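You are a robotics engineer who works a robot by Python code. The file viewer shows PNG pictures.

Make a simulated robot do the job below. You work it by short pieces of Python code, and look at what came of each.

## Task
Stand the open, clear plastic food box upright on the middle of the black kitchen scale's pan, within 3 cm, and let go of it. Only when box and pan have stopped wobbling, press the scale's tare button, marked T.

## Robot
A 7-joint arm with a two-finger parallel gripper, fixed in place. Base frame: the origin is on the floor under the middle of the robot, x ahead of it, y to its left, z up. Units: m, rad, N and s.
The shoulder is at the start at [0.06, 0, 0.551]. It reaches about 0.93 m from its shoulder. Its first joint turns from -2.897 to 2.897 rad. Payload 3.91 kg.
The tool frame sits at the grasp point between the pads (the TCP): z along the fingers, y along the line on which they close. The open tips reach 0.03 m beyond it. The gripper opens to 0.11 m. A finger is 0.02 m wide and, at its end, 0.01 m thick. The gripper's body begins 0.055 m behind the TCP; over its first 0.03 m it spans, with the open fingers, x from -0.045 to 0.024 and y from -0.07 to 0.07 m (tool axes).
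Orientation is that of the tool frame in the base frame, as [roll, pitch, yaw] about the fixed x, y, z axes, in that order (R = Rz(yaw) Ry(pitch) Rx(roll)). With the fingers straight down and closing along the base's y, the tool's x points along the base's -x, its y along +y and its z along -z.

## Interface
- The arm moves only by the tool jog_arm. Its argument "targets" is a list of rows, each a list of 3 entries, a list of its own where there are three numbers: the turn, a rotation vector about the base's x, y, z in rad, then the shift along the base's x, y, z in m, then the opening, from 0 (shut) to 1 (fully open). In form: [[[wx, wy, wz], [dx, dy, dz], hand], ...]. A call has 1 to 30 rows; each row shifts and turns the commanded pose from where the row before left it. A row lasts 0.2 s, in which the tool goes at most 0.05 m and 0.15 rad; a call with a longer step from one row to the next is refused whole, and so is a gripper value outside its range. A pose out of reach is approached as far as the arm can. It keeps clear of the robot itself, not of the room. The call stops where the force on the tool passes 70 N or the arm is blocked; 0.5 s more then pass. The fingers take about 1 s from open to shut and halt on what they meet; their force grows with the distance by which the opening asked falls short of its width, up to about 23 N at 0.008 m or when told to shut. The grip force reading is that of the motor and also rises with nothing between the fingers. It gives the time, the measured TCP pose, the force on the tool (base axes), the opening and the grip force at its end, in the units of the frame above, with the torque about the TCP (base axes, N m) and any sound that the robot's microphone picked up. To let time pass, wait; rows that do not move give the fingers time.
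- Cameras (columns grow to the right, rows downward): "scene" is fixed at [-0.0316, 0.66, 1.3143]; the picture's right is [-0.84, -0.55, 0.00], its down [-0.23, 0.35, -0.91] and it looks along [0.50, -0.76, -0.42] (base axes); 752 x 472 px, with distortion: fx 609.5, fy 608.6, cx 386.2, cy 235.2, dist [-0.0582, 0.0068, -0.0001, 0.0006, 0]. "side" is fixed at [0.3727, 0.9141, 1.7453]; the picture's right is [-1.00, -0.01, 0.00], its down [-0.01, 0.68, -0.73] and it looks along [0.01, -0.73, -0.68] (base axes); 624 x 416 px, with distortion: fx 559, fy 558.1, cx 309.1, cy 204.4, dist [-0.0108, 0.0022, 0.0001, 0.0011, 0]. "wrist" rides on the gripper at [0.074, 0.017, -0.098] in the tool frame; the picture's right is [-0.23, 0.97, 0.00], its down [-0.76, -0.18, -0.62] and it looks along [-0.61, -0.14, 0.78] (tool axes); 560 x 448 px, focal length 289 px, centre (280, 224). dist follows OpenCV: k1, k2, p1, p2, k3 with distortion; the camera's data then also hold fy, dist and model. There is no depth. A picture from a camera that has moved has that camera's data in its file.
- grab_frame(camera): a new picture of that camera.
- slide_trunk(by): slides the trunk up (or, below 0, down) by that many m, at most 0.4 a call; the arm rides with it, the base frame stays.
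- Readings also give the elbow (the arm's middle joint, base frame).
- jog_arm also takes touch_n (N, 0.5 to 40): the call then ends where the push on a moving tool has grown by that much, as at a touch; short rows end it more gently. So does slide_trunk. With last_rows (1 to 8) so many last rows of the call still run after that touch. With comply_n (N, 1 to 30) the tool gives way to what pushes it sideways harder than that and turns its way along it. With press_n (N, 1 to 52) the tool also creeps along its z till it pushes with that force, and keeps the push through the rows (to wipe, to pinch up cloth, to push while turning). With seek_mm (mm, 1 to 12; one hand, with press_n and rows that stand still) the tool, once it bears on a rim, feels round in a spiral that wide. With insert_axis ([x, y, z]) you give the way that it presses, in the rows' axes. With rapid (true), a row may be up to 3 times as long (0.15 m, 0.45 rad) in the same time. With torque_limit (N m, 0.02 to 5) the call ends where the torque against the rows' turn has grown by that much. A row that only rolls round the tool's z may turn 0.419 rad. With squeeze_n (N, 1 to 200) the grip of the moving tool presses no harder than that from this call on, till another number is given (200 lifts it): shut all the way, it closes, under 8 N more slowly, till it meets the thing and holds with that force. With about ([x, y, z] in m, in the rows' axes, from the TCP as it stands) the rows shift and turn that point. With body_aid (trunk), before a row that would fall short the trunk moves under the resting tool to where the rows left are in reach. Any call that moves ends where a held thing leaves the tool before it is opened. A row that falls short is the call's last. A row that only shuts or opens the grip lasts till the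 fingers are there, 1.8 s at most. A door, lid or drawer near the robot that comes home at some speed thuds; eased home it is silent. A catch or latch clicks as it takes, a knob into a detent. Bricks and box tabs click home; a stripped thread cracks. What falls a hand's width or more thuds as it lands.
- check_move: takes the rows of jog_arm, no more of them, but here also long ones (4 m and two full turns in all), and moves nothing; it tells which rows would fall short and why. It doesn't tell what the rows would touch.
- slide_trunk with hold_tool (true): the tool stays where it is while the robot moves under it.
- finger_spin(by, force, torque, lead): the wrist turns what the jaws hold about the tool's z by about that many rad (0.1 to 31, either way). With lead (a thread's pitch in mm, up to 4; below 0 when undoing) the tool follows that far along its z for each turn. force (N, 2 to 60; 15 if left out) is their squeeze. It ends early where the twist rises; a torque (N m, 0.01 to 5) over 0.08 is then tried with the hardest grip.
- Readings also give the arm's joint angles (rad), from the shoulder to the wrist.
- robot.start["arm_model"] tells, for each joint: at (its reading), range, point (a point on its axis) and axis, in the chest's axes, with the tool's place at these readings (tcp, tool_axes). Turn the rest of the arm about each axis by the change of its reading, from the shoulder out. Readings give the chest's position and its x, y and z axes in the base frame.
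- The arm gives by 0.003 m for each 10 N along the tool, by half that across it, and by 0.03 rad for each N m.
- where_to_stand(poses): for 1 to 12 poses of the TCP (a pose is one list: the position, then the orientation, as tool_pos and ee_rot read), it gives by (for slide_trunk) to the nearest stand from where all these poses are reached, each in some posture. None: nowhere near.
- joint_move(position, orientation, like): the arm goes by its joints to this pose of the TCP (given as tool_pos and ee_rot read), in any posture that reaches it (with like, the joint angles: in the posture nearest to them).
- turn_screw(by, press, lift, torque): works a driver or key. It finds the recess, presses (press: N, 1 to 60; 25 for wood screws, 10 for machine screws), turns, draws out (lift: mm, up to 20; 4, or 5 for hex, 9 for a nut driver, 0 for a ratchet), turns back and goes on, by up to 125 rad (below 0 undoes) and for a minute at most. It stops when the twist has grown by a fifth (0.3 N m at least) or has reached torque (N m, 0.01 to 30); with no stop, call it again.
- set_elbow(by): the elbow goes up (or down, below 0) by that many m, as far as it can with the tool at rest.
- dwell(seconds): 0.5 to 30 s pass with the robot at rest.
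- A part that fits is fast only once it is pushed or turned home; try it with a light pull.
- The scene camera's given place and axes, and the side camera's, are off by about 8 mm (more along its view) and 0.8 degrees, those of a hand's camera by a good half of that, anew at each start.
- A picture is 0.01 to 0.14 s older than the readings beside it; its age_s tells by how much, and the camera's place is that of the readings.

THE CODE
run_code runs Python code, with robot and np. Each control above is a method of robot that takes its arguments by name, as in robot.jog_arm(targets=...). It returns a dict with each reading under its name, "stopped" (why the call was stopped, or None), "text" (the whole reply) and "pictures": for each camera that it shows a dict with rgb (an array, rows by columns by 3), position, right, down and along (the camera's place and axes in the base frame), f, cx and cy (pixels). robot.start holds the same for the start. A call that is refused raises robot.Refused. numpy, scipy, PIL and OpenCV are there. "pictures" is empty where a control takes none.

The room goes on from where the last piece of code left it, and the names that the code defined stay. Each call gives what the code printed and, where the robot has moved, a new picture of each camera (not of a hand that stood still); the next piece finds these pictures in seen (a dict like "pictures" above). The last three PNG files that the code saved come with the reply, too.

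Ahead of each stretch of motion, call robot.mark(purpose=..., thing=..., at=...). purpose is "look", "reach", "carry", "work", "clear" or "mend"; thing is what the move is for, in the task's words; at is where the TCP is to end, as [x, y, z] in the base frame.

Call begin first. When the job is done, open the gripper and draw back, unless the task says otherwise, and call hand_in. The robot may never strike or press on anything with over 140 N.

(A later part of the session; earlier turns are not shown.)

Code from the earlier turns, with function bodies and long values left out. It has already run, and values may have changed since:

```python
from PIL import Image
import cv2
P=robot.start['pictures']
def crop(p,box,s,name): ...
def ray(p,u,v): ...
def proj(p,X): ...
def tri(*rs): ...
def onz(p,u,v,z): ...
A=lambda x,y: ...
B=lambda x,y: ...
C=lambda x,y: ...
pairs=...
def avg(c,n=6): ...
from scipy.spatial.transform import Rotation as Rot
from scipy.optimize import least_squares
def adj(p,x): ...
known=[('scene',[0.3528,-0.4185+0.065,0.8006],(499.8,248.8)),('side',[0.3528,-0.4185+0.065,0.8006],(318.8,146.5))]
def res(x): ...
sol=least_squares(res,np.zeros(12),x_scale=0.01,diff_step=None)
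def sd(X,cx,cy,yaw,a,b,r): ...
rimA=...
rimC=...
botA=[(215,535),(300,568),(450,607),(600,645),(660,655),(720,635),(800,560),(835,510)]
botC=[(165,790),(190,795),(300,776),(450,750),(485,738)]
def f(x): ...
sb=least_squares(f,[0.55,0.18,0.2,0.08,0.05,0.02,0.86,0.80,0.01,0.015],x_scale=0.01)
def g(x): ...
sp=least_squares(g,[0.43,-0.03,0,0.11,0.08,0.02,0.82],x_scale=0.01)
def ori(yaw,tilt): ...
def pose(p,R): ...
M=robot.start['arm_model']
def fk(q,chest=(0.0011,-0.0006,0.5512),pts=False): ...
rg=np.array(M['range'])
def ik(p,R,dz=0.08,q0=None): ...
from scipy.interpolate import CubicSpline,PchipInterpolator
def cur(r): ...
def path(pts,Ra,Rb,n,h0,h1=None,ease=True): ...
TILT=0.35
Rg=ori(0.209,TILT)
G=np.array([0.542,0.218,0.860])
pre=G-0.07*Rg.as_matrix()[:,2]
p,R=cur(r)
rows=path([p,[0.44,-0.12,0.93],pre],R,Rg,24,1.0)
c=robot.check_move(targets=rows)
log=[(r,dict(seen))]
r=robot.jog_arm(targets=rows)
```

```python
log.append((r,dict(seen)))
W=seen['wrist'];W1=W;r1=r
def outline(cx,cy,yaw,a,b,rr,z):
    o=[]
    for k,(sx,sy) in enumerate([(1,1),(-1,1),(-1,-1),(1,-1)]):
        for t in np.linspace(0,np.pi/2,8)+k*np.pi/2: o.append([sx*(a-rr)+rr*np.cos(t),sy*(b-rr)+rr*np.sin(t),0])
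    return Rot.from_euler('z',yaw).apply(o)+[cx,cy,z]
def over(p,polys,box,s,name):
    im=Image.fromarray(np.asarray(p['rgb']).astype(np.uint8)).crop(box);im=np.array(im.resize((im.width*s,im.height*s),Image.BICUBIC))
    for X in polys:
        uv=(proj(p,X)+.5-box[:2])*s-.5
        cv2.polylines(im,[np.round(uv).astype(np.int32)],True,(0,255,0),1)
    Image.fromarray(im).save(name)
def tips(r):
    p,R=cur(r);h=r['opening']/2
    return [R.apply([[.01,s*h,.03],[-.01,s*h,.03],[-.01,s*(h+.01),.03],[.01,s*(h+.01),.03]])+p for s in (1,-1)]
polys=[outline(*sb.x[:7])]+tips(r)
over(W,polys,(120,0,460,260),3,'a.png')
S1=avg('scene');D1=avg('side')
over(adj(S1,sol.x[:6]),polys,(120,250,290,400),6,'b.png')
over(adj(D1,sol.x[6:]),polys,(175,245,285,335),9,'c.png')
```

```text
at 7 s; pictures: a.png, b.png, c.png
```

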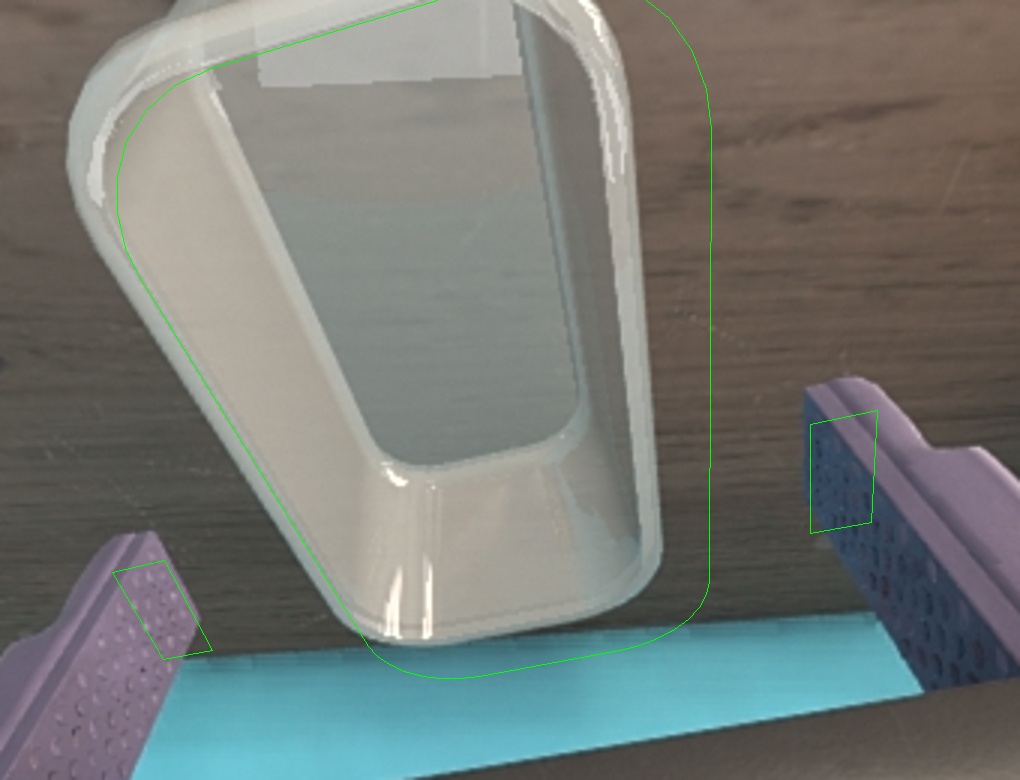

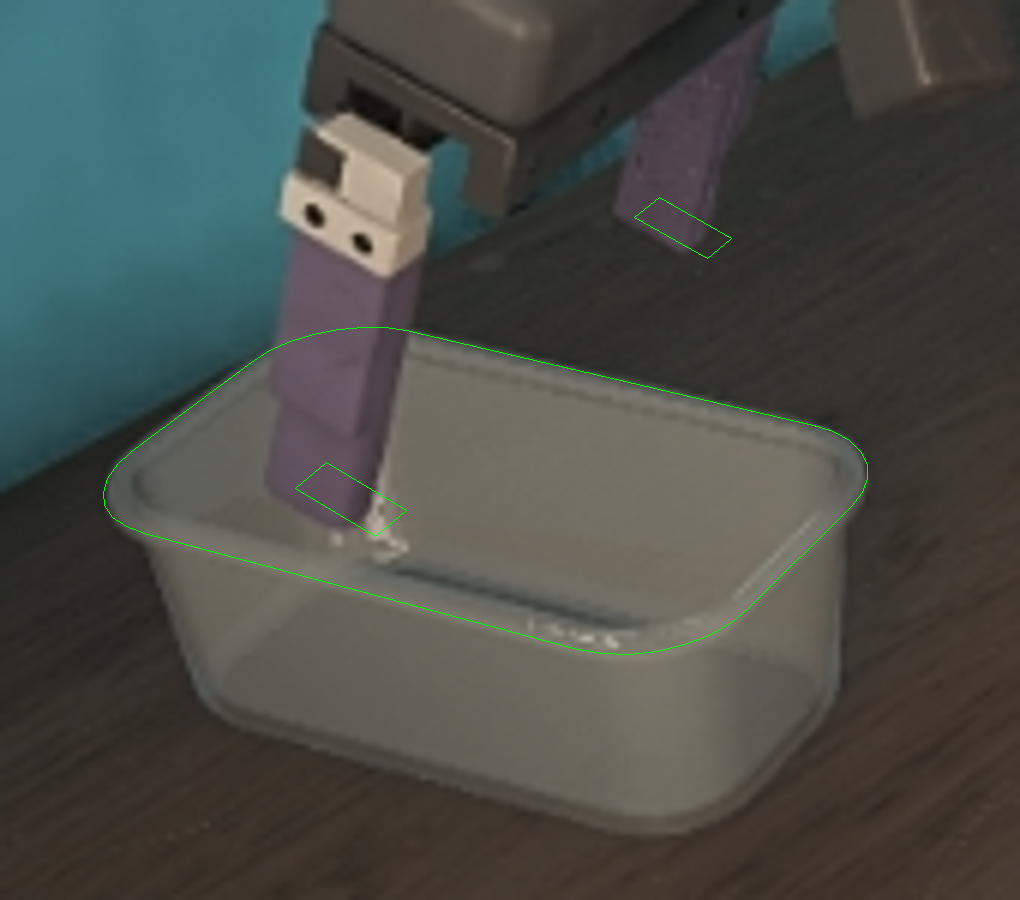

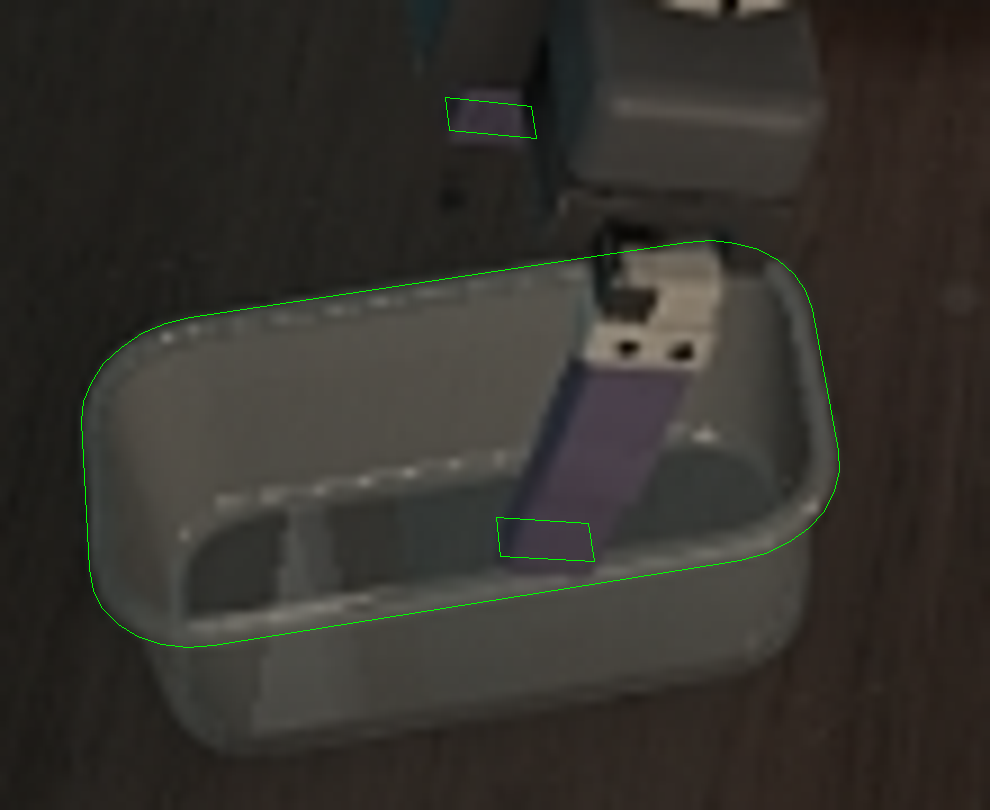

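```python
def cv(box,s): return lambda x,y:(box[0]+(x+.5)/s-.5,box[1]+(y+.5)/s-.5)
Wa=cv((120,0),3);Sb=cv((120,250),6);Dc=cv((175,245),9)
def adjw(p,x):
    Bm=np.stack([p['right'],p['down'],p['along']],1)
    return adj(p,np.r_[Bm@x[:3],Bm@x[3:6]])
def T(r,v): p,R=cur(r);return R.apply(v)+p
h=0.055
known2=known+[('scene',T(r1,[0,h+.009,.03]),Sb(303,512)),('scene',T(r1,[0,-h,.03]),Sb(648,232)),('side',T(r1,[0,h+.009,.03]),Dc(548,572)),('side',T(r1,[0,-h,.03]),Dc(490,144))]
kw=[(T(r1,[.0095,-h,.03]),Wa(155,532)),(T(r1,[-.0095,-h,.03]),Wa(200,618)),(T(r1,[.0095,h,.03]),Wa(804,388)),(T(r1,[-.0095,h,.03]),Wa(805,502))]
rimW=[(200,8),(130,38),(85,85),(67,150),(80,220),(150,335),(240,475),(320,595),(365,635),(420,646),(520,630),(610,607),(650,582),(663,545),(653,400),(643,250),(633,110),(620,45)]
def res2(x):
    cs={'scene':adj(P['scene'],x[:6]),'side':adj(P['side'],x[6:12]),'wrist':adjw(W1,x[12:18])}
    r=list(x[:3]/0.008)+list(x[3:6]/0.007)+list(x[6:9]/0.008)+list(x[9:12]/0.007)+list(x[12:15]/0.006)+list(x[15:18]/0.004)
    Xs={}
    for k,(a,b) in pairs.items():
        X,_=tri(ray(cs['scene'],*a),ray(cs['side'],*b));Xs[k]=X
        s=1.5 if k=='spoon' else 0.4
        r+=list((proj(cs['scene'],X)[0]-a)/s)+list((proj(cs['side'],X)[0]-b)/s)
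    r.append((Xs['cornerfar'][2]-Xs['cornernear'][2])/0.002)
    for c,X,uv in known2: r+=list((proj(cs[c],X)[0]-uv)/0.8)
    for X,uv in kw: r+=list((proj(cs['wrist'],X)[0]-uv)/1.5)
    b=x[18:]
    for c,pts,F in [('scene',rimA,A),('side',rimC,C),('wrist',rimW,Wa)]:
        r+=list(sd(np.array([onz(cs[c],*F(*p),b[6]) for p in pts]),*b[:6])/0.0015)
    for c,pts,F in [('scene',botA,A),('side',botC,C)]:
        r+=list(sd(np.array([onz(cs[c],*F(*p),b[7]) for p in pts]),*b[:3],b[3]-b[8],b[4]-b[8],b[9])/0.002)
    res2.X=Xs;res2.cs=cs
    return np.array(r)
s2=least_squares(res2,np.r_[sol.x,np.zeros(6),sb.x],x_scale=0.01);res2(s2.x)
print(s2.x[:18].reshape(3,6),s2.x[18:],s2.cost)
for k,v in res2.X.items():print(k,v)
cs=res2.cs
sp=least_squares(g,sp.x,x_scale=0.01);print('pan',sp.x)
for z in (0.855,0.86,0.865):
    X=np.array([onz(cs['wrist'],*Wa(*p),z) for p in rimW])
    print(z,least_squares(lambda b:sd(X,*b)*1000,sb.x[:6],x_scale=0.01).x)
```

```text
[[-0.0058  0.0037 -0.0057  0.0009 -0.012  -0.0031]
 [-0.0001  0.0017 -0.001   0.0007 -0.0058 -0.0012]
 [-0.0036  0.0006 -0.0002  0.0013  0.0049  0.0002]] [0.5444 0.2091 0.2101 0.0817 0.0459 0.0263 0.8569 0.8012 0.0096 0.0205] 14.619729804233708
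cornerfar [ 0.7182 -0.1997  0.796 ]
cornernear [ 0.2999 -0.1991  0.7991]
T [ 0.3445 -0.1053  0.8209]
d1 [ 0.3564 -0.0828  0.8165]
d2 [ 0.332  -0.0821  0.8179]
d3 [ 0.3312 -0.0209  0.8176]
d4 [ 0.3561 -0.0221  0.8159]
logo [ 0.5209 -0.0501  0.8162]
spoon [0.3149 0.1195 0.8072]
pan [ 0.4305 -0.0538  0.0027  0.1105  0.0851  0.0226  0.8141]
0.855 [0.5463 0.2091 0.2121 0.0828 0.0465 0.0283]
0.86 [0.5417 0.2091 0.2121 0.08   0.0449 0.0273]
0.865 [0.5372 0.2091 0.2121 0.0771 0.0433 0.0264]
at 7 s; pictures: none, as the robot has not moved
```

```python
G=np.array([0.5444,0.2091,0.856]);Rg=ori(0.211,TILT)
robot.mark(purpose='reach',thing='clear plastic food box',at=G.tolist())
p,R=cur(r)
r=robot.jog_arm(targets=path([p,G],R,Rg,7,1.0));print(r['text'])
W2=r['pictures'].get('wrist');r2=r
if r['stopped'] is None and np.linalg.norm(r['ft_force'])<3:
    r=robot.jog_arm(targets=[[[0,0,0],[0,0,0],0.0]],squeeze_n=8);print(r['text'])
```

```text
t: 8.9
tool_pos: [0.544, 0.2101, 0.8563]
ee_rot: [-3.136, 0.347, -2.928]
ft_force: [-0.8, -1.0, -0.1]
torque: [-0.01, 0.01, 0.01]
opening: 0.1098
grip_force: 0.1
joint angles: [-0.262, 0.22, 0.227, 1.262, -0.145, 1.33, 0.272]
elbow: [0.1705, 0.0374, 0.9786]
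joints allow a turn about the tool's z of: [2.793, -3.316]
trunk travel left (down, up): [-0.176, 0.014]
chest position: [0.001, 0.0018, 0.6209]
chest axes: [[1.0, 0.0, -0.0018], [0.0, 1.0, -0.002], [0.0018, 0.002, 1.0]]
t: 10.7
tool_pos: [0.5435, 0.2101, 0.8565]
ee_rot: [-3.135, 0.353, -2.928]
ft_force: [-1.5, -0.3, 0.6]
mean force: [-0.09, 0.0, 0.18]
torque: [-0.02, 0.01, -0.01]
opening: 0.0903
grip_force: 7.2
joint angles: [-0.262, 0.215, 0.227, 1.267, -0.145, 1.323, 0.272]
elbow: [0.1715, 0.0403, 0.9794]
joints allow a turn about the tool's z of: [2.793, -3.316]
trunk travel left (down, up): [-0.176, 0.014]
chest position: [0.001, 0.0018, 0.6209]
chest axes: [[1.0, 0.0, -0.0017], [0.0, 1.0, -0.0019], [0.0017, 0.0019, 1.0]]
at 11 s; pictures: scene, wrist, side
```

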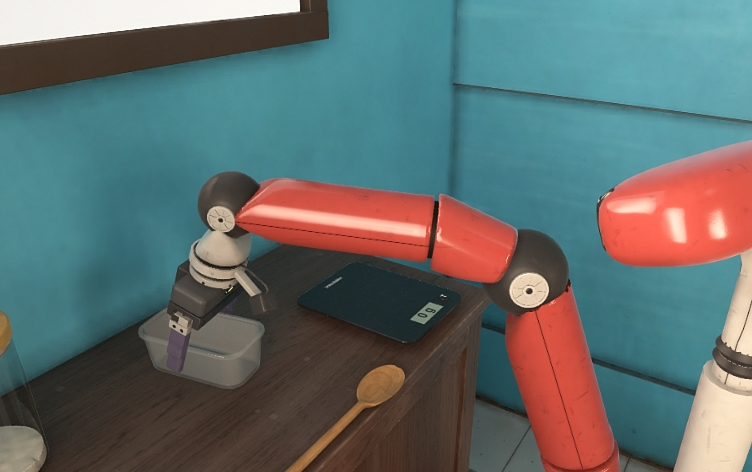

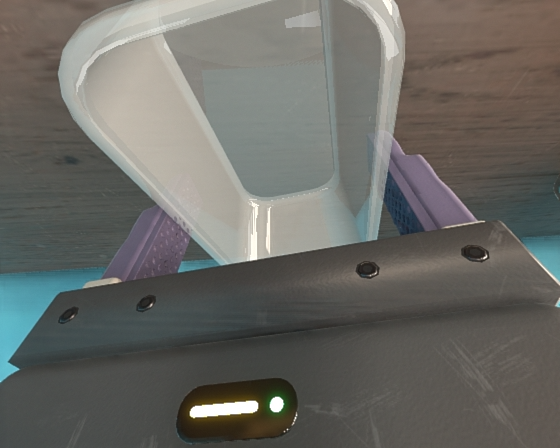

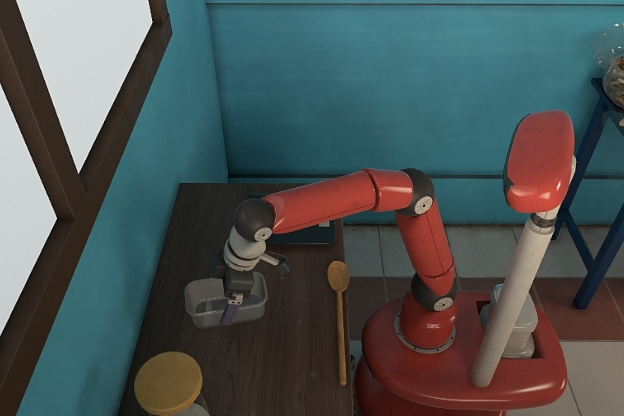

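```python
r3=r;W3=seen['wrist']
Rp=ori(0.003,TILT);PL=np.array([0.445,-0.0535,0.875])
robot.mark(purpose='carry',thing='clear plastic food box',at=PL.tolist())
p,R=cur(r)
pts=[p,p+[-0.004,-0.008,0.035],[0.52,0.14,0.918],[0.465,0.0,0.918],[PL[0],PL[1],0.893]]
rows=path(pts,R,Rp,15,0.0)
c=robot.check_move(targets=rows);print(c['text'])
if 'every row' in c['text']:
    r=robot.jog_arm(targets=rows);print(r['text'])
```

```text
every row is in reach
t: 14.4
tool_pos: [0.4453, -0.0539, 0.8918]
ee_rot: [3.135, 0.349, -3.137]
ft_force: [0.1, 0.0, -1.6]
torque: [0.01, 0.0, 0.0]
opening: 0.0903
grip_force: 7.1
joint angles: [0.079, -0.145, -0.082, 1.564, 0.052, 1.377, -0.169]
elbow: [0.0419, -0.0017, 0.9951]
joints allow a turn about the tool's z of: [3.142, -2.793]
trunk travel left (down, up): [-0.176, 0.014]
chest position: [0.0005, 0.0003, 0.622]
chest axes: [[1.0, 0.0, -0.0008], [0.0, 1.0, -0.0009], [0.0008, 0.0009, 1.0]]
at 14 s; pictures: scene, wrist, side
```

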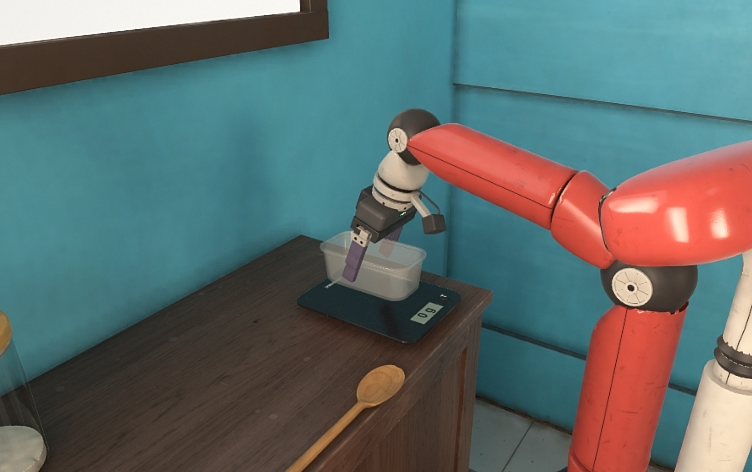

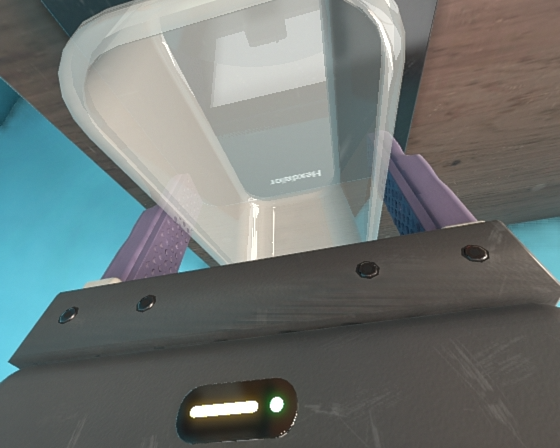

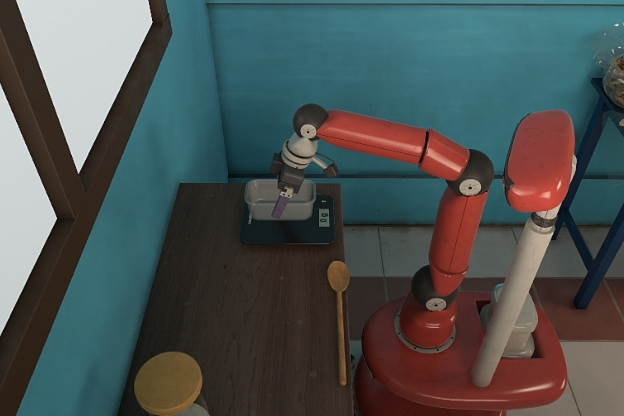

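```python
r4=r;W4=seen['wrist'];w=adjw(W4,s2.x[12:18])
print('logo',tri(ray(w,296,178),ray(cs['scene'],*pairs['logo'][0]),ray(cs['side'],*pairs['logo'][1])))
for z in (0.815,0.82): print([onz(w,*uv,z) for uv in [(438,2),(412,130),(41,2),(66,34)]])
over(w,[outline(*sp.x)],(0,0,560,300),2,'a.png')
S4=avg('scene');D4=avg('side')
p,R=cur(r)
polys=[outline(*sp.x),outline(p[0],p[1],0.003,*s2.x[21:24],p[2])]+tips(r)
over(adj(S4,s2.x[:6]),polys,(290,210,480,350),5,'b.png')
over(adj(D4,s2.x[6:12]),polys,(230,165,345,255),8,'c.png')
```

```text
logo (array([ 0.5206, -0.0496,  0.8164]), [np.float64(0.00026896156443246644), np.float64(0.00022037088371339424), np.float64(0.000471457292393633)])
[array([0.4204, 0.0336, 0.815 ]), array([0.4969, 0.0352, 0.815 ]), array([ 0.3792, -0.1351,  0.815 ]), array([ 0.3919, -0.1351,  0.815 ])]
[array([0.4179, 0.0313, 0.82  ]), array([0.4919, 0.0328, 0.82  ]), array([ 0.3781, -0.1319,  0.82  ]), array([ 0.3904, -0.1319,  0.82  ])]
at 14 s; pictures: a.png, b.png, c.png
```

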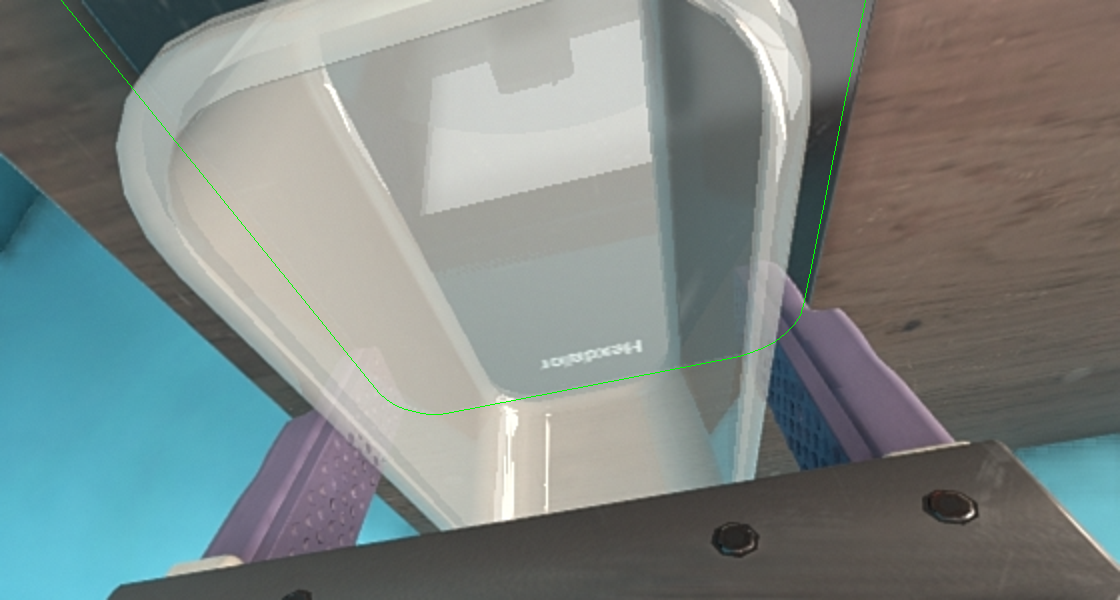

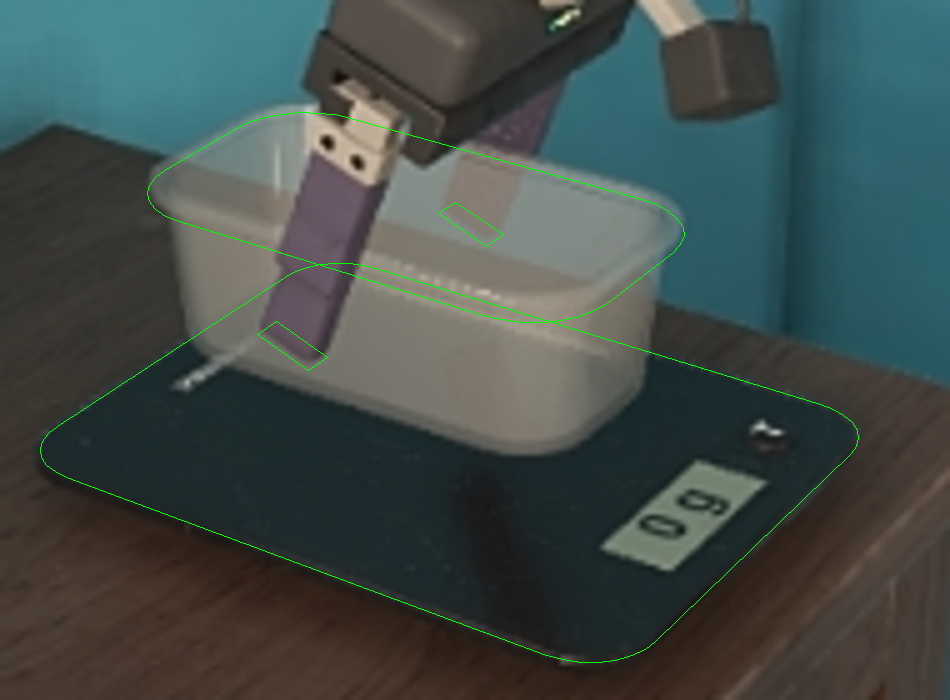

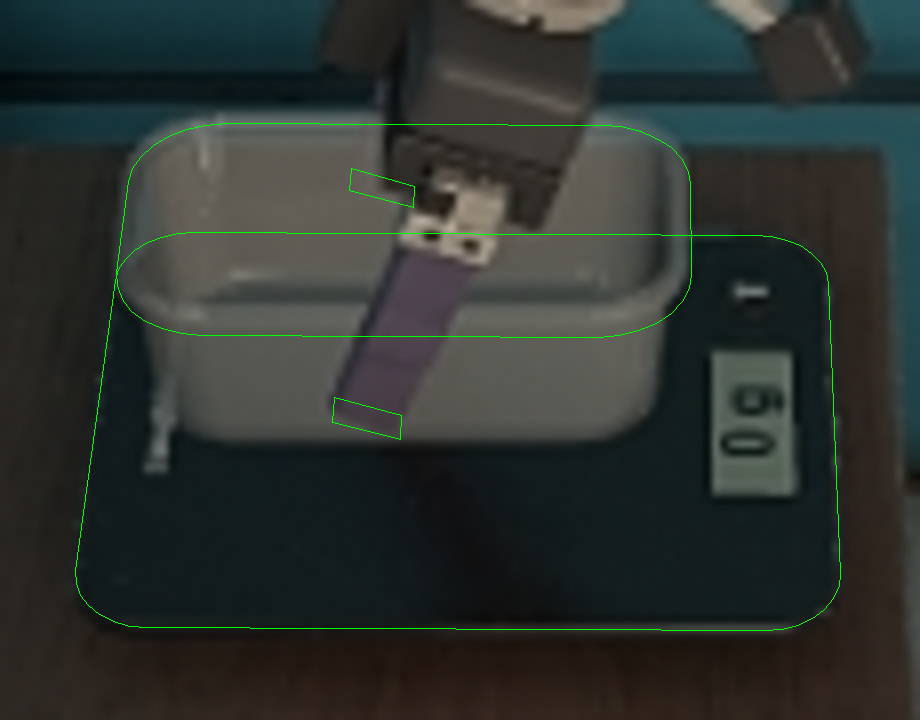

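```python
p,R=cur(r)
Rp=Rot.from_euler('z',-0.208)*cur(r3)[1]
rows=path([p,[0.445,-0.051,0.880]],R,Rp,3,0.0,ease=False)+[[[0,0,0],[0,0,-0.0015],0.0]]*8
r=robot.jog_arm(targets=rows,touch_n=2.0);print(r['text'])
```

```text
t: 16.9
tool_pos: [0.4456, -0.0484, 0.874]
ee_rot: [-3.136, 0.353, -3.134]
ft_force: [-0.3, 0.3, -0.5]
torque: [-0.02, 0.0, -0.01]
opening: 0.0903
grip_force: 6.2
joint angles: [0.073, -0.162, -0.07, 1.641, 0.04, 1.314, -0.155]
elbow: [0.0392, 0.0022, 0.9974]
joints allow a turn about the tool's z of: [3.142, -2.967]
trunk travel left (down, up): [-0.177, 0.013]
chest position: [0.0005, 0.0003, 0.622]
chest axes: [[1.0, 0.0, -0.0008], [0.0, 1.0, -0.0009], [0.0008, 0.0009, 1.0]]
stopped in row 10: the force on the tool changed by as much as was asked; the commanded pose now lies on the row's line, as far along as the tool got
at 17 s; pictures: scene, wrist, side
```

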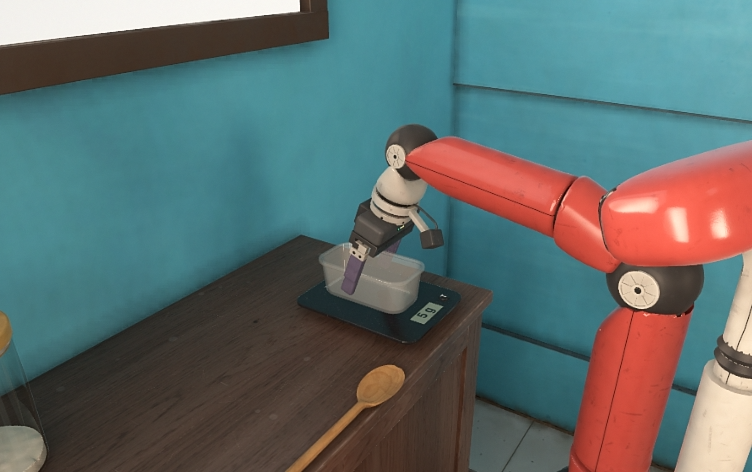

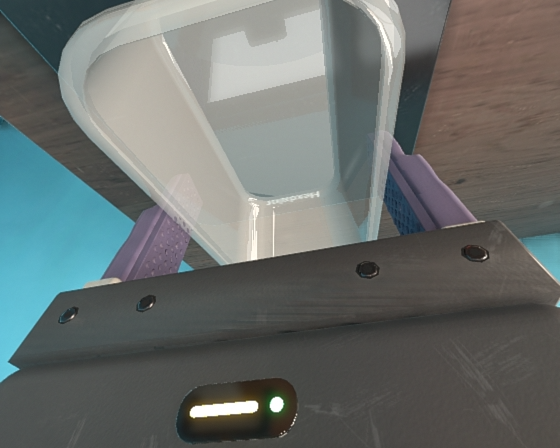

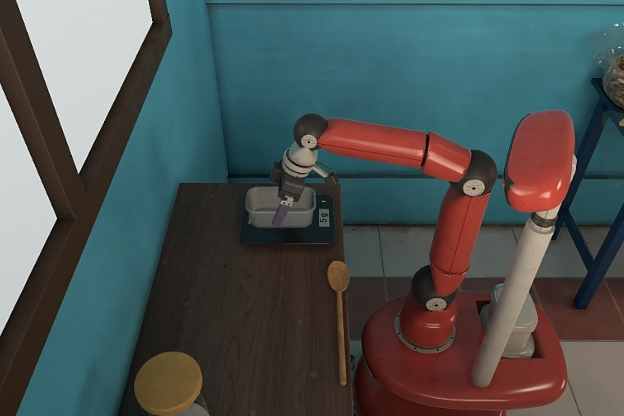

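```python
r5=r;p,R=cur(r);zt=R.as_matrix()[:,2]
up=p-0.057*zt;HB=np.array([0.343,-0.105,0.876]);Rb=ori(0,0)
rowsA=[[[0,0,0],(-zt*0.057*k).tolist(),1.0] for k in (0.15,0.3,0.33,0.22)]
rowsB=path([up,[0.375,-0.082,0.932],[0.345,-0.103,0.912],HB],R,Rb,11,0.0)
for i,hh in enumerate([0.8,0.6,0.4,0.2]): rowsB[i][2]=hh
c=robot.check_move(targets=rowsA+rowsB+[[[0,0,0],[0,0,-0.032],0.0]]);print(c['text'])
if 'every row' in c['text']:
    robot.mark(purpose='clear',thing='clear plastic food box',at=up.tolist())
    r=robot.jog_arm(targets=[[[0,0,0],[0,0,0],1.0]]+rowsA);print(r['text'])
    if r['stopped'] is None:
        robot.mark(purpose='reach',thing="scale's tare button",at=HB.tolist())
        r=robot.jog_arm(targets=rowsB);print(r['text'])
```

```text
every row is in reach
t: 18.6
tool_pos: [0.4246, -0.0492, 0.9285]
ee_rot: [-3.136, 0.353, 3.141]
ft_force: [-0.6, -0.5, 0.0]
torque: [0.01, 0.01, 0.01]
opening: 0.1102
grip_force: 0.1
joint angles: [0.075, -0.175, -0.07, 1.494, 0.033, 1.473, -0.143]
elbow: [0.0337, 0.0002, 0.9966]
joints allow a turn about the tool's z of: [3.142, -2.967]
trunk travel left (down, up): [-0.177, 0.013]
chest position: [0.0003, 0.0004, 0.622]
chest axes: [[1.0, 0.0, -0.0005], [0.0, 1.0, -0.0009], [0.0005, 0.0009, 1.0]]
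t: 21.4
tool_pos: [0.3418, -0.1049, 0.8776]
ee_rot: [-3.135, 0.001, -3.14]
ft_force: [0.0, -0.1, -0.5]
torque: [0.02, 0.01, 0.02]
opening: 0.0681
grip_force: 0.1
joint angles: [0.131, -0.201, -0.175, 1.627, -0.04, 1.71, -0.309]
elbow: [0.0199, -0.0004, 0.995]
joints allow a turn about the tool's z of: [3.491, -2.793]
trunk travel left (down, up): [-0.177, 0.013]
chest position: [0.0003, 0.0002, 0.622]
chest axes: [[1.0, 0.0, -0.0005], [0.0, 1.0, -0.0006], [0.0005, 0.0006, 1.0]]
at 22 s; pictures: scene, wrist, side
```

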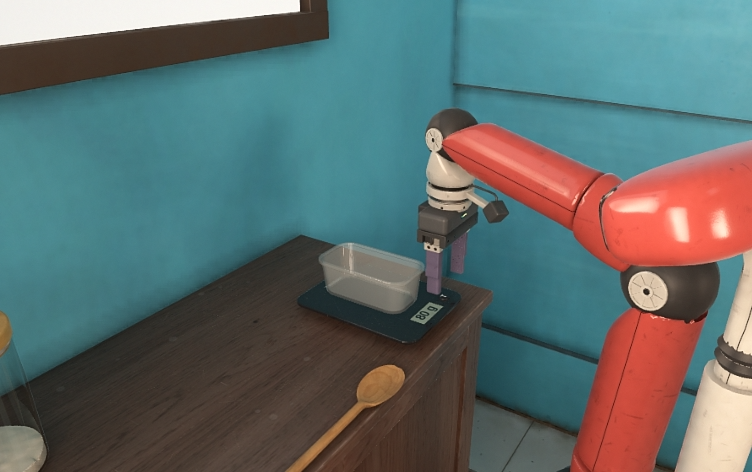

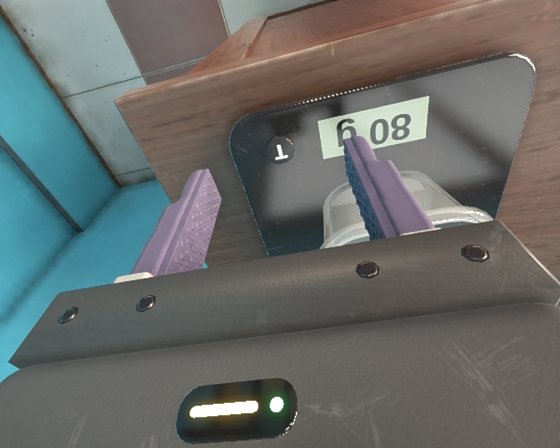

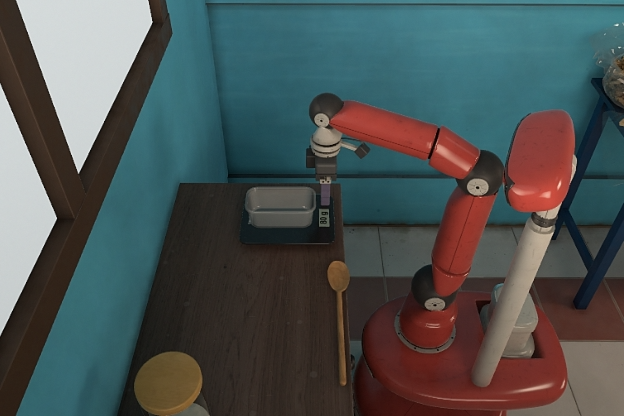

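```python
r6=r;W6=seen['wrist'];S6=seen['scene'];w=adjw(W6,s2.x[12:18])
for k,uv in [('T',(281,151)),('d1',(324,159)),('d2',(318,120)),('d3',(429,96)),('d4',(425,137))]:
    print(k,tri(ray(w,*uv),ray(cs['scene'],*pairs[k][0]),ray(cs['side'],*pairs[k][1])))
r=robot.jog_arm(targets=[[[0,0,0],[0,0,0],0.0]],squeeze_n=200);print(r['text'])
r=robot.dwell(seconds=1.0);print(r['text'])
W7=robot.grab_frame(camera='wrist')['pictures']['wrist']
S7=avg('scene');D7=avg('side')
crop(W7,(200,60,480,260),3,'a.png')
polys=[outline(*sp.x),outline(0.446,-0.049,0.003,*s2.x[21:24],0.876)]+tips(r)
over(adj(S7,s2.x[:6]),polys,(290,210,480,350),5,'b.png')
over(adj(D7,s2.x[6:12]),polys,(230,165,345,255),8,'c.png')
```

```text
T (array([ 0.3441, -0.1052,  0.8208]), [np.float64(0.000815887817645971), np.float64(0.00039741853103204654), np.float64(0.00044422550372701927)])
d1 (array([ 0.3559, -0.0811,  0.8176]), [np.float64(0.0004434146830975366), np.float64(0.0003951947560366882), np.float64(0.0007889114962832913)])
d2 (array([ 0.3315, -0.0811,  0.8185]), [np.float64(0.000724555052788486), np.float64(0.00018791067736657915), np.float64(0.0006409195177931828)])
d3 (array([ 0.3314, -0.0213,  0.8173]), [np.float64(0.00025061287847446585), np.float64(0.0003461655646312516), np.float64(0.0004245485757778545)])
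d4 (array([ 0.3557, -0.0213,  0.8165]), [np.float64(0.0004401821608549742), np.float64(0.0002434262260494793), np.float64(0.00047671126597381724)])
t: 24.1
tool_pos: [0.3426, -0.105, 0.8791]
ee_rot: [-3.139, -0.006, 3.141]
ft_force: [0.4, 0.0, 0.0]
mean force: [-0.18, -0.1, -0.14]
torque: [-0.05, -0.01, 0.04]
opening: 0.0002
grip_force: 17.5
joint angles: [0.131, -0.199, -0.176, 1.623, -0.038, 1.717, -0.309]
elbow: [0.0238, -0.003, 0.9966]
joints allow a turn about the tool's z of: [3.491, -2.793]
trunk travel left (down, up): [-0.177, 0.013]
chest position: [0.0003, 0.0002, 0.622]
chest axes: [[1.0, 0.0, -0.0004], [0.0, 1.0, -0.0007], [0.0004, 0.0007, 1.0]]
t: 25.1
tool_pos: [0.3426, -0.105, 0.8791]
ee_rot: [-3.139, -0.006, 3.141]
ft_force: [0.5, 0.6, 0.1]
mean force: [-0.1, -0.16, 0.01]
torque: [-0.01, -0.02, 0.01]
opening: 0.0002
grip_force: 18.3
joint angles: [0.131, -0.199, -0.176, 1.623, -0.038, 1.717, -0.309]
elbow: [0.0238, -0.003, 0.9966]
trunk travel left (down, up): [-0.177, 0.013]
chest position: [0.0003, 0.0002, 0.622]
chest axes: [[1.0, 0.0, -0.0004], [0.0, 1.0, -0.0007], [0.0004, 0.0007, 1.0]]
at 25 s; pictures: scene, wrist, side, a.png, b.png, c.png
```

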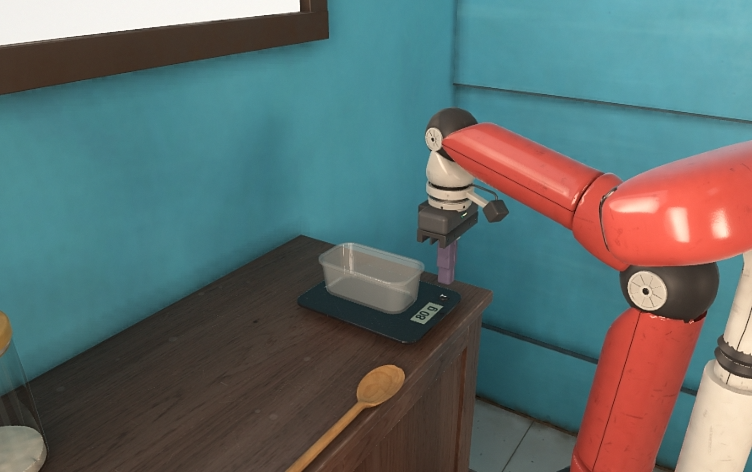

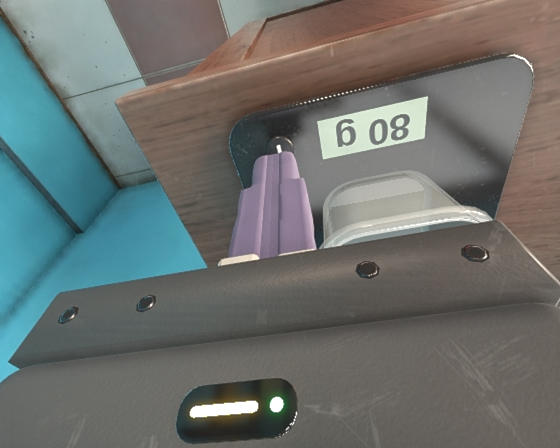

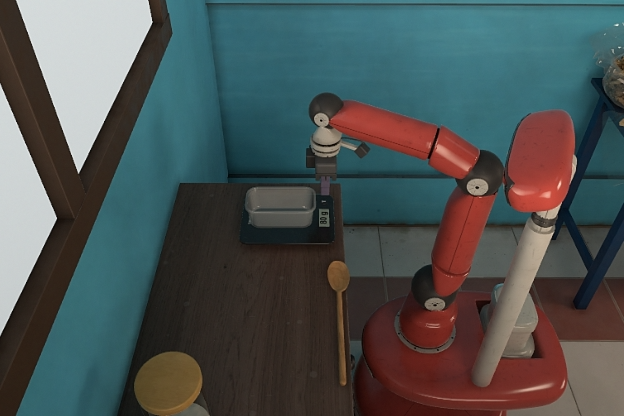

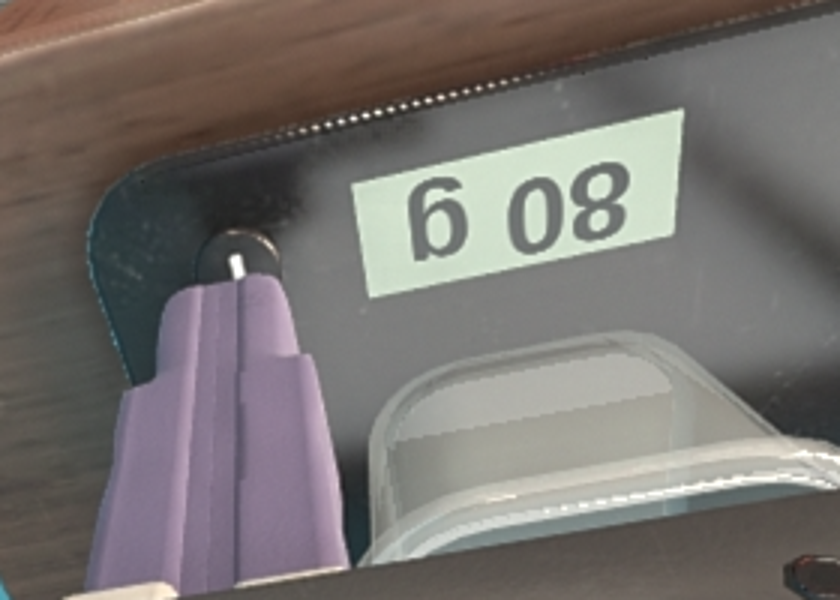

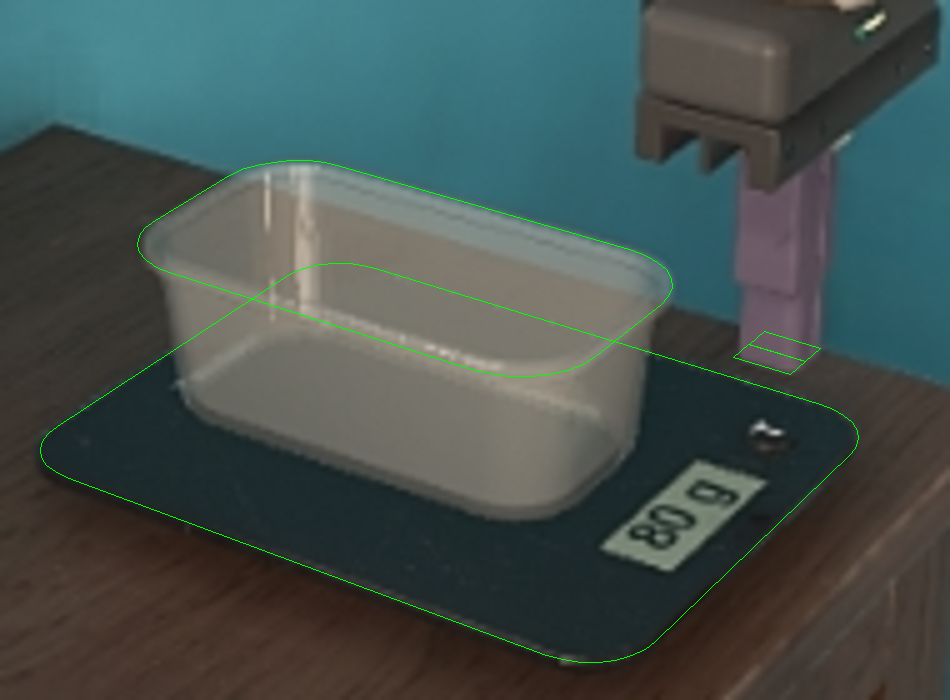

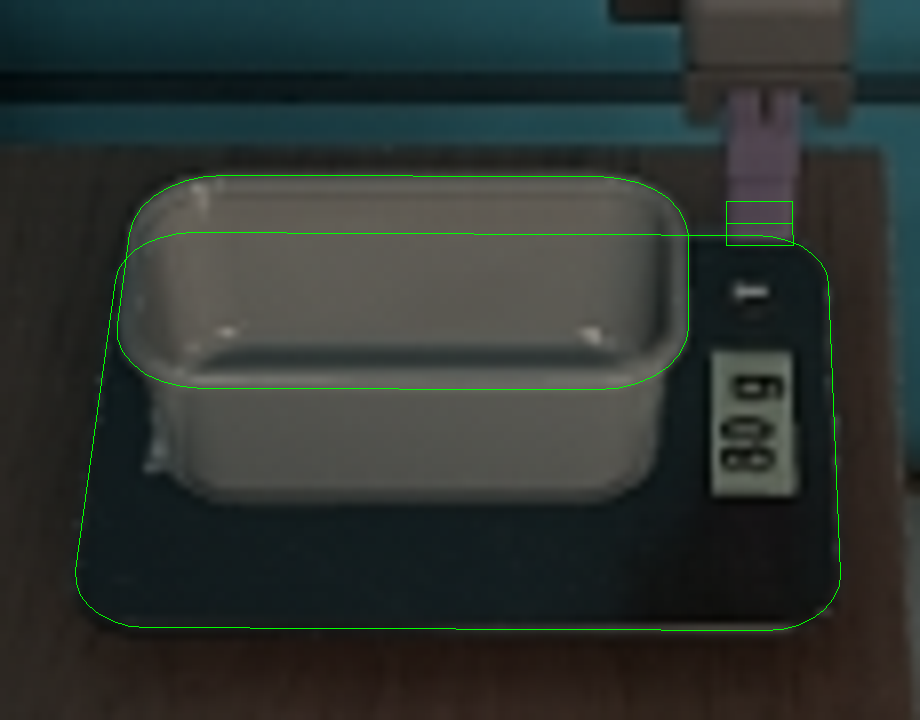

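```python
robot.mark(purpose='work',thing="scale's tare button",at=[0.3435,-0.1052,0.848])
Z=[0,0,0]
rows=[[Z,[0.0005,0,-0.0105],0.0]]*2+[[Z,[0,0,-0.0015],0.0]]*10+[[Z,[0,0,0.010],0.0],[Z,[0,0,0.018],0.0]]
r=robot.jog_arm(targets=rows,touch_n=5.0,last_rows=2);print(r['text'])
```

```text
t: 28.8
tool_pos: [0.3436, -0.1087, 0.8773]
ee_rot: [-3.139, -0.006, -3.14]
ft_force: [-0.5, 0.6, 0.5]
torque: [0.0, -0.01, -0.03]
opening: 0.0002
grip_force: 17.1
joint angles: [0.133, -0.192, -0.182, 1.62, -0.038, 1.714, -0.318]
elbow: [0.0259, -0.0025, 0.9964]
joints allow a turn about the tool's z of: [3.491, -2.793]
a touch in row 10; it went on from row 13
trunk travel left (down, up): [-0.177, 0.013]
chest position: [0.0003, 0.0002, 0.622]
chest axes: [[1.0, 0.0, -0.0005], [0.0, 1.0, -0.0007], [0.0005, 0.0007, 1.0]]
heard: click
at 29 s; pictures: scene, wrist, side
```

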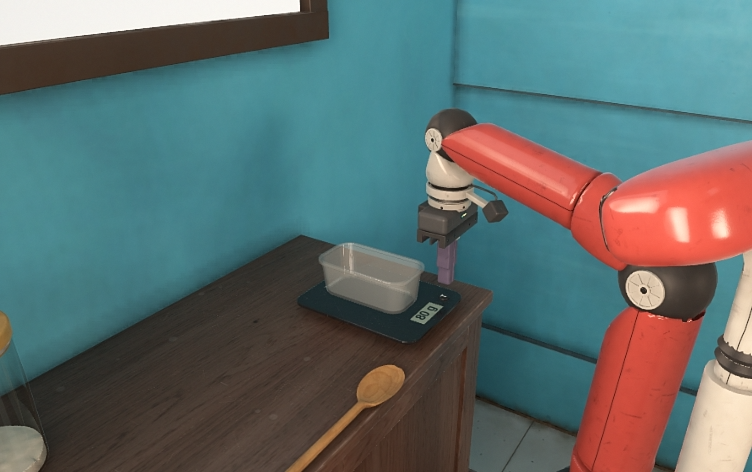

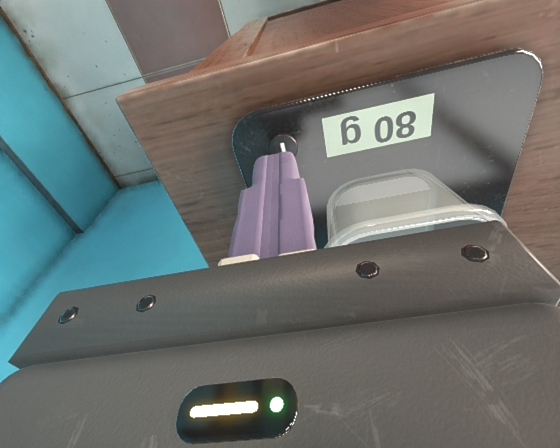

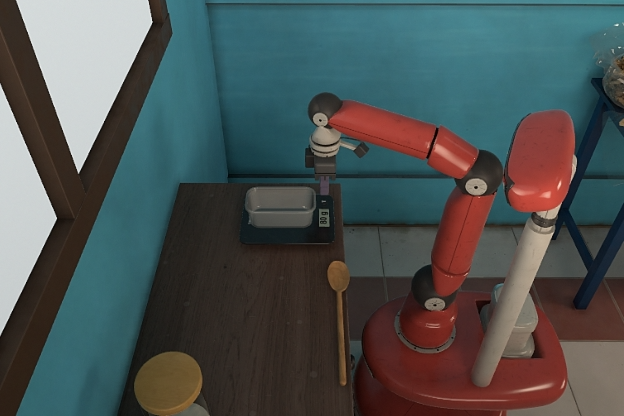

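```python
r=robot.dwell(seconds=1.5);print(r['text'])
W8=robot.grab_frame(camera='wrist')['pictures']['wrist']
crop(W8,(200,60,480,260),3,'a.png')
```

```text
t: 30.3
tool_pos: [0.3437, -0.1088, 0.8773]
ee_rot: [-3.139, -0.006, -3.14]
ft_force: [-0.1, -0.6, 0.3]
mean force: [-0.02, -0.03, -0.03]
torque: [0.02, 0.02, -0.03]
opening: 0.0002
grip_force: 18.1
joint angles: [0.133, -0.192, -0.182, 1.62, -0.038, 1.712, -0.318]
elbow: [0.0259, -0.0025, 0.9964]
trunk travel left (down, up): [-0.177, 0.013]
chest position: [0.0003, 0.0002, 0.622]
chest axes: [[1.0, 0.0, -0.0005], [0.0, 1.0, -0.0007], [0.0005, 0.0007, 1.0]]
at 30 s; pictures: scene, wrist, side, a.png
```

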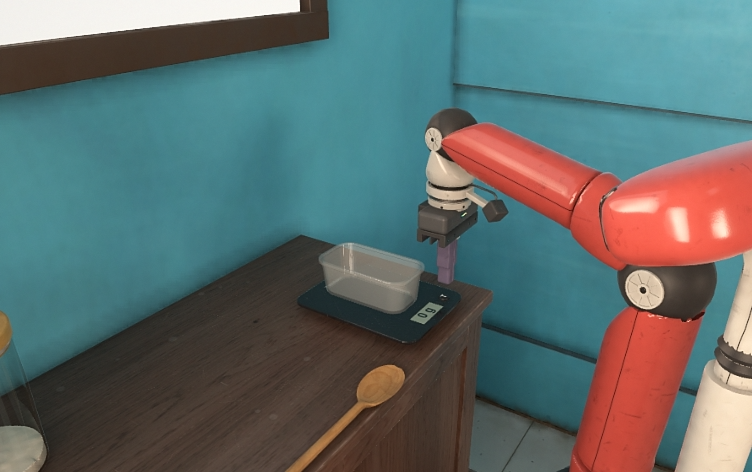

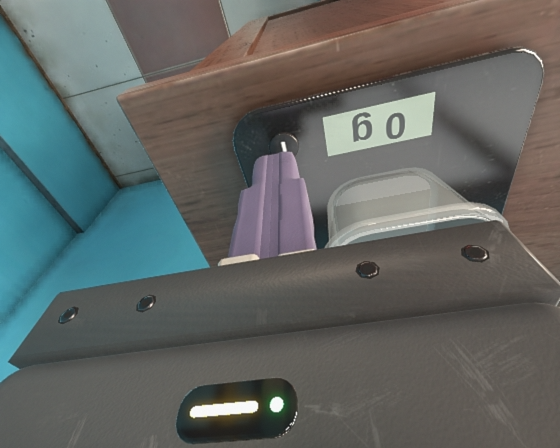

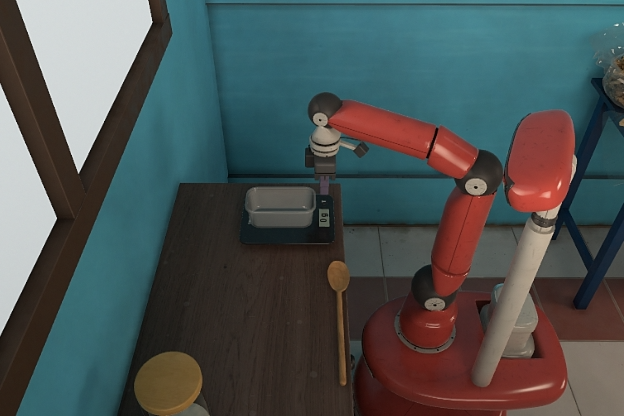

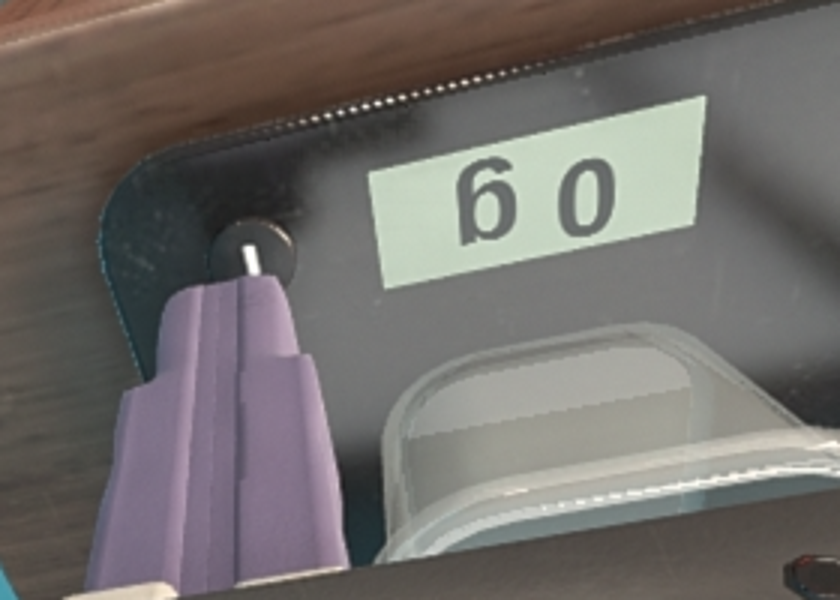

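```python
p,R=cur(r);E=np.array([0.32,-0.19,0.96])
rows=path([p,p+[-0.008,-0.02,0.04],E],R,ori(0,0.15),8,0.0,1.0)
c=robot.check_move(targets=rows);print(c['text'])
if 'every row' in c['text']:
    robot.mark(purpose='clear',thing='kitchen scale',at=E.tolist())
    r=robot.jog_arm(targets=rows);print(r['text'])
S9=avg('scene')
over(adj(S9,s2.x[:6]),polys[:2],(290,210,480,350),5,'b.png')
```

```text
every row is in reach
t: 32.2
tool_pos: [0.3213, -0.1887, 0.959]
ee_rot: [3.141, 0.157, 3.137]
ft_force: [0.1, 0.2, 0.1]
torque: [-0.04, 0.0, -0.02]
opening: 0.11
grip_force: 0.0
joint angles: [0.216, -0.141, -0.382, 1.318, 0.037, 1.826, -0.583]
elbow: [0.0377, -0.0085, 0.9984]
joints allow a turn about the tool's z of: [3.665, -2.443]
trunk travel left (down, up): [-0.177, 0.013]
chest position: [0.0002, 0.0, 0.622]
chest axes: [[1.0, 0.0, -0.0003], [0.0, 1.0, -0.0003], [0.0003, 0.0003, 1.0]]
at 32 s; pictures: scene, wrist, side, b.png
```

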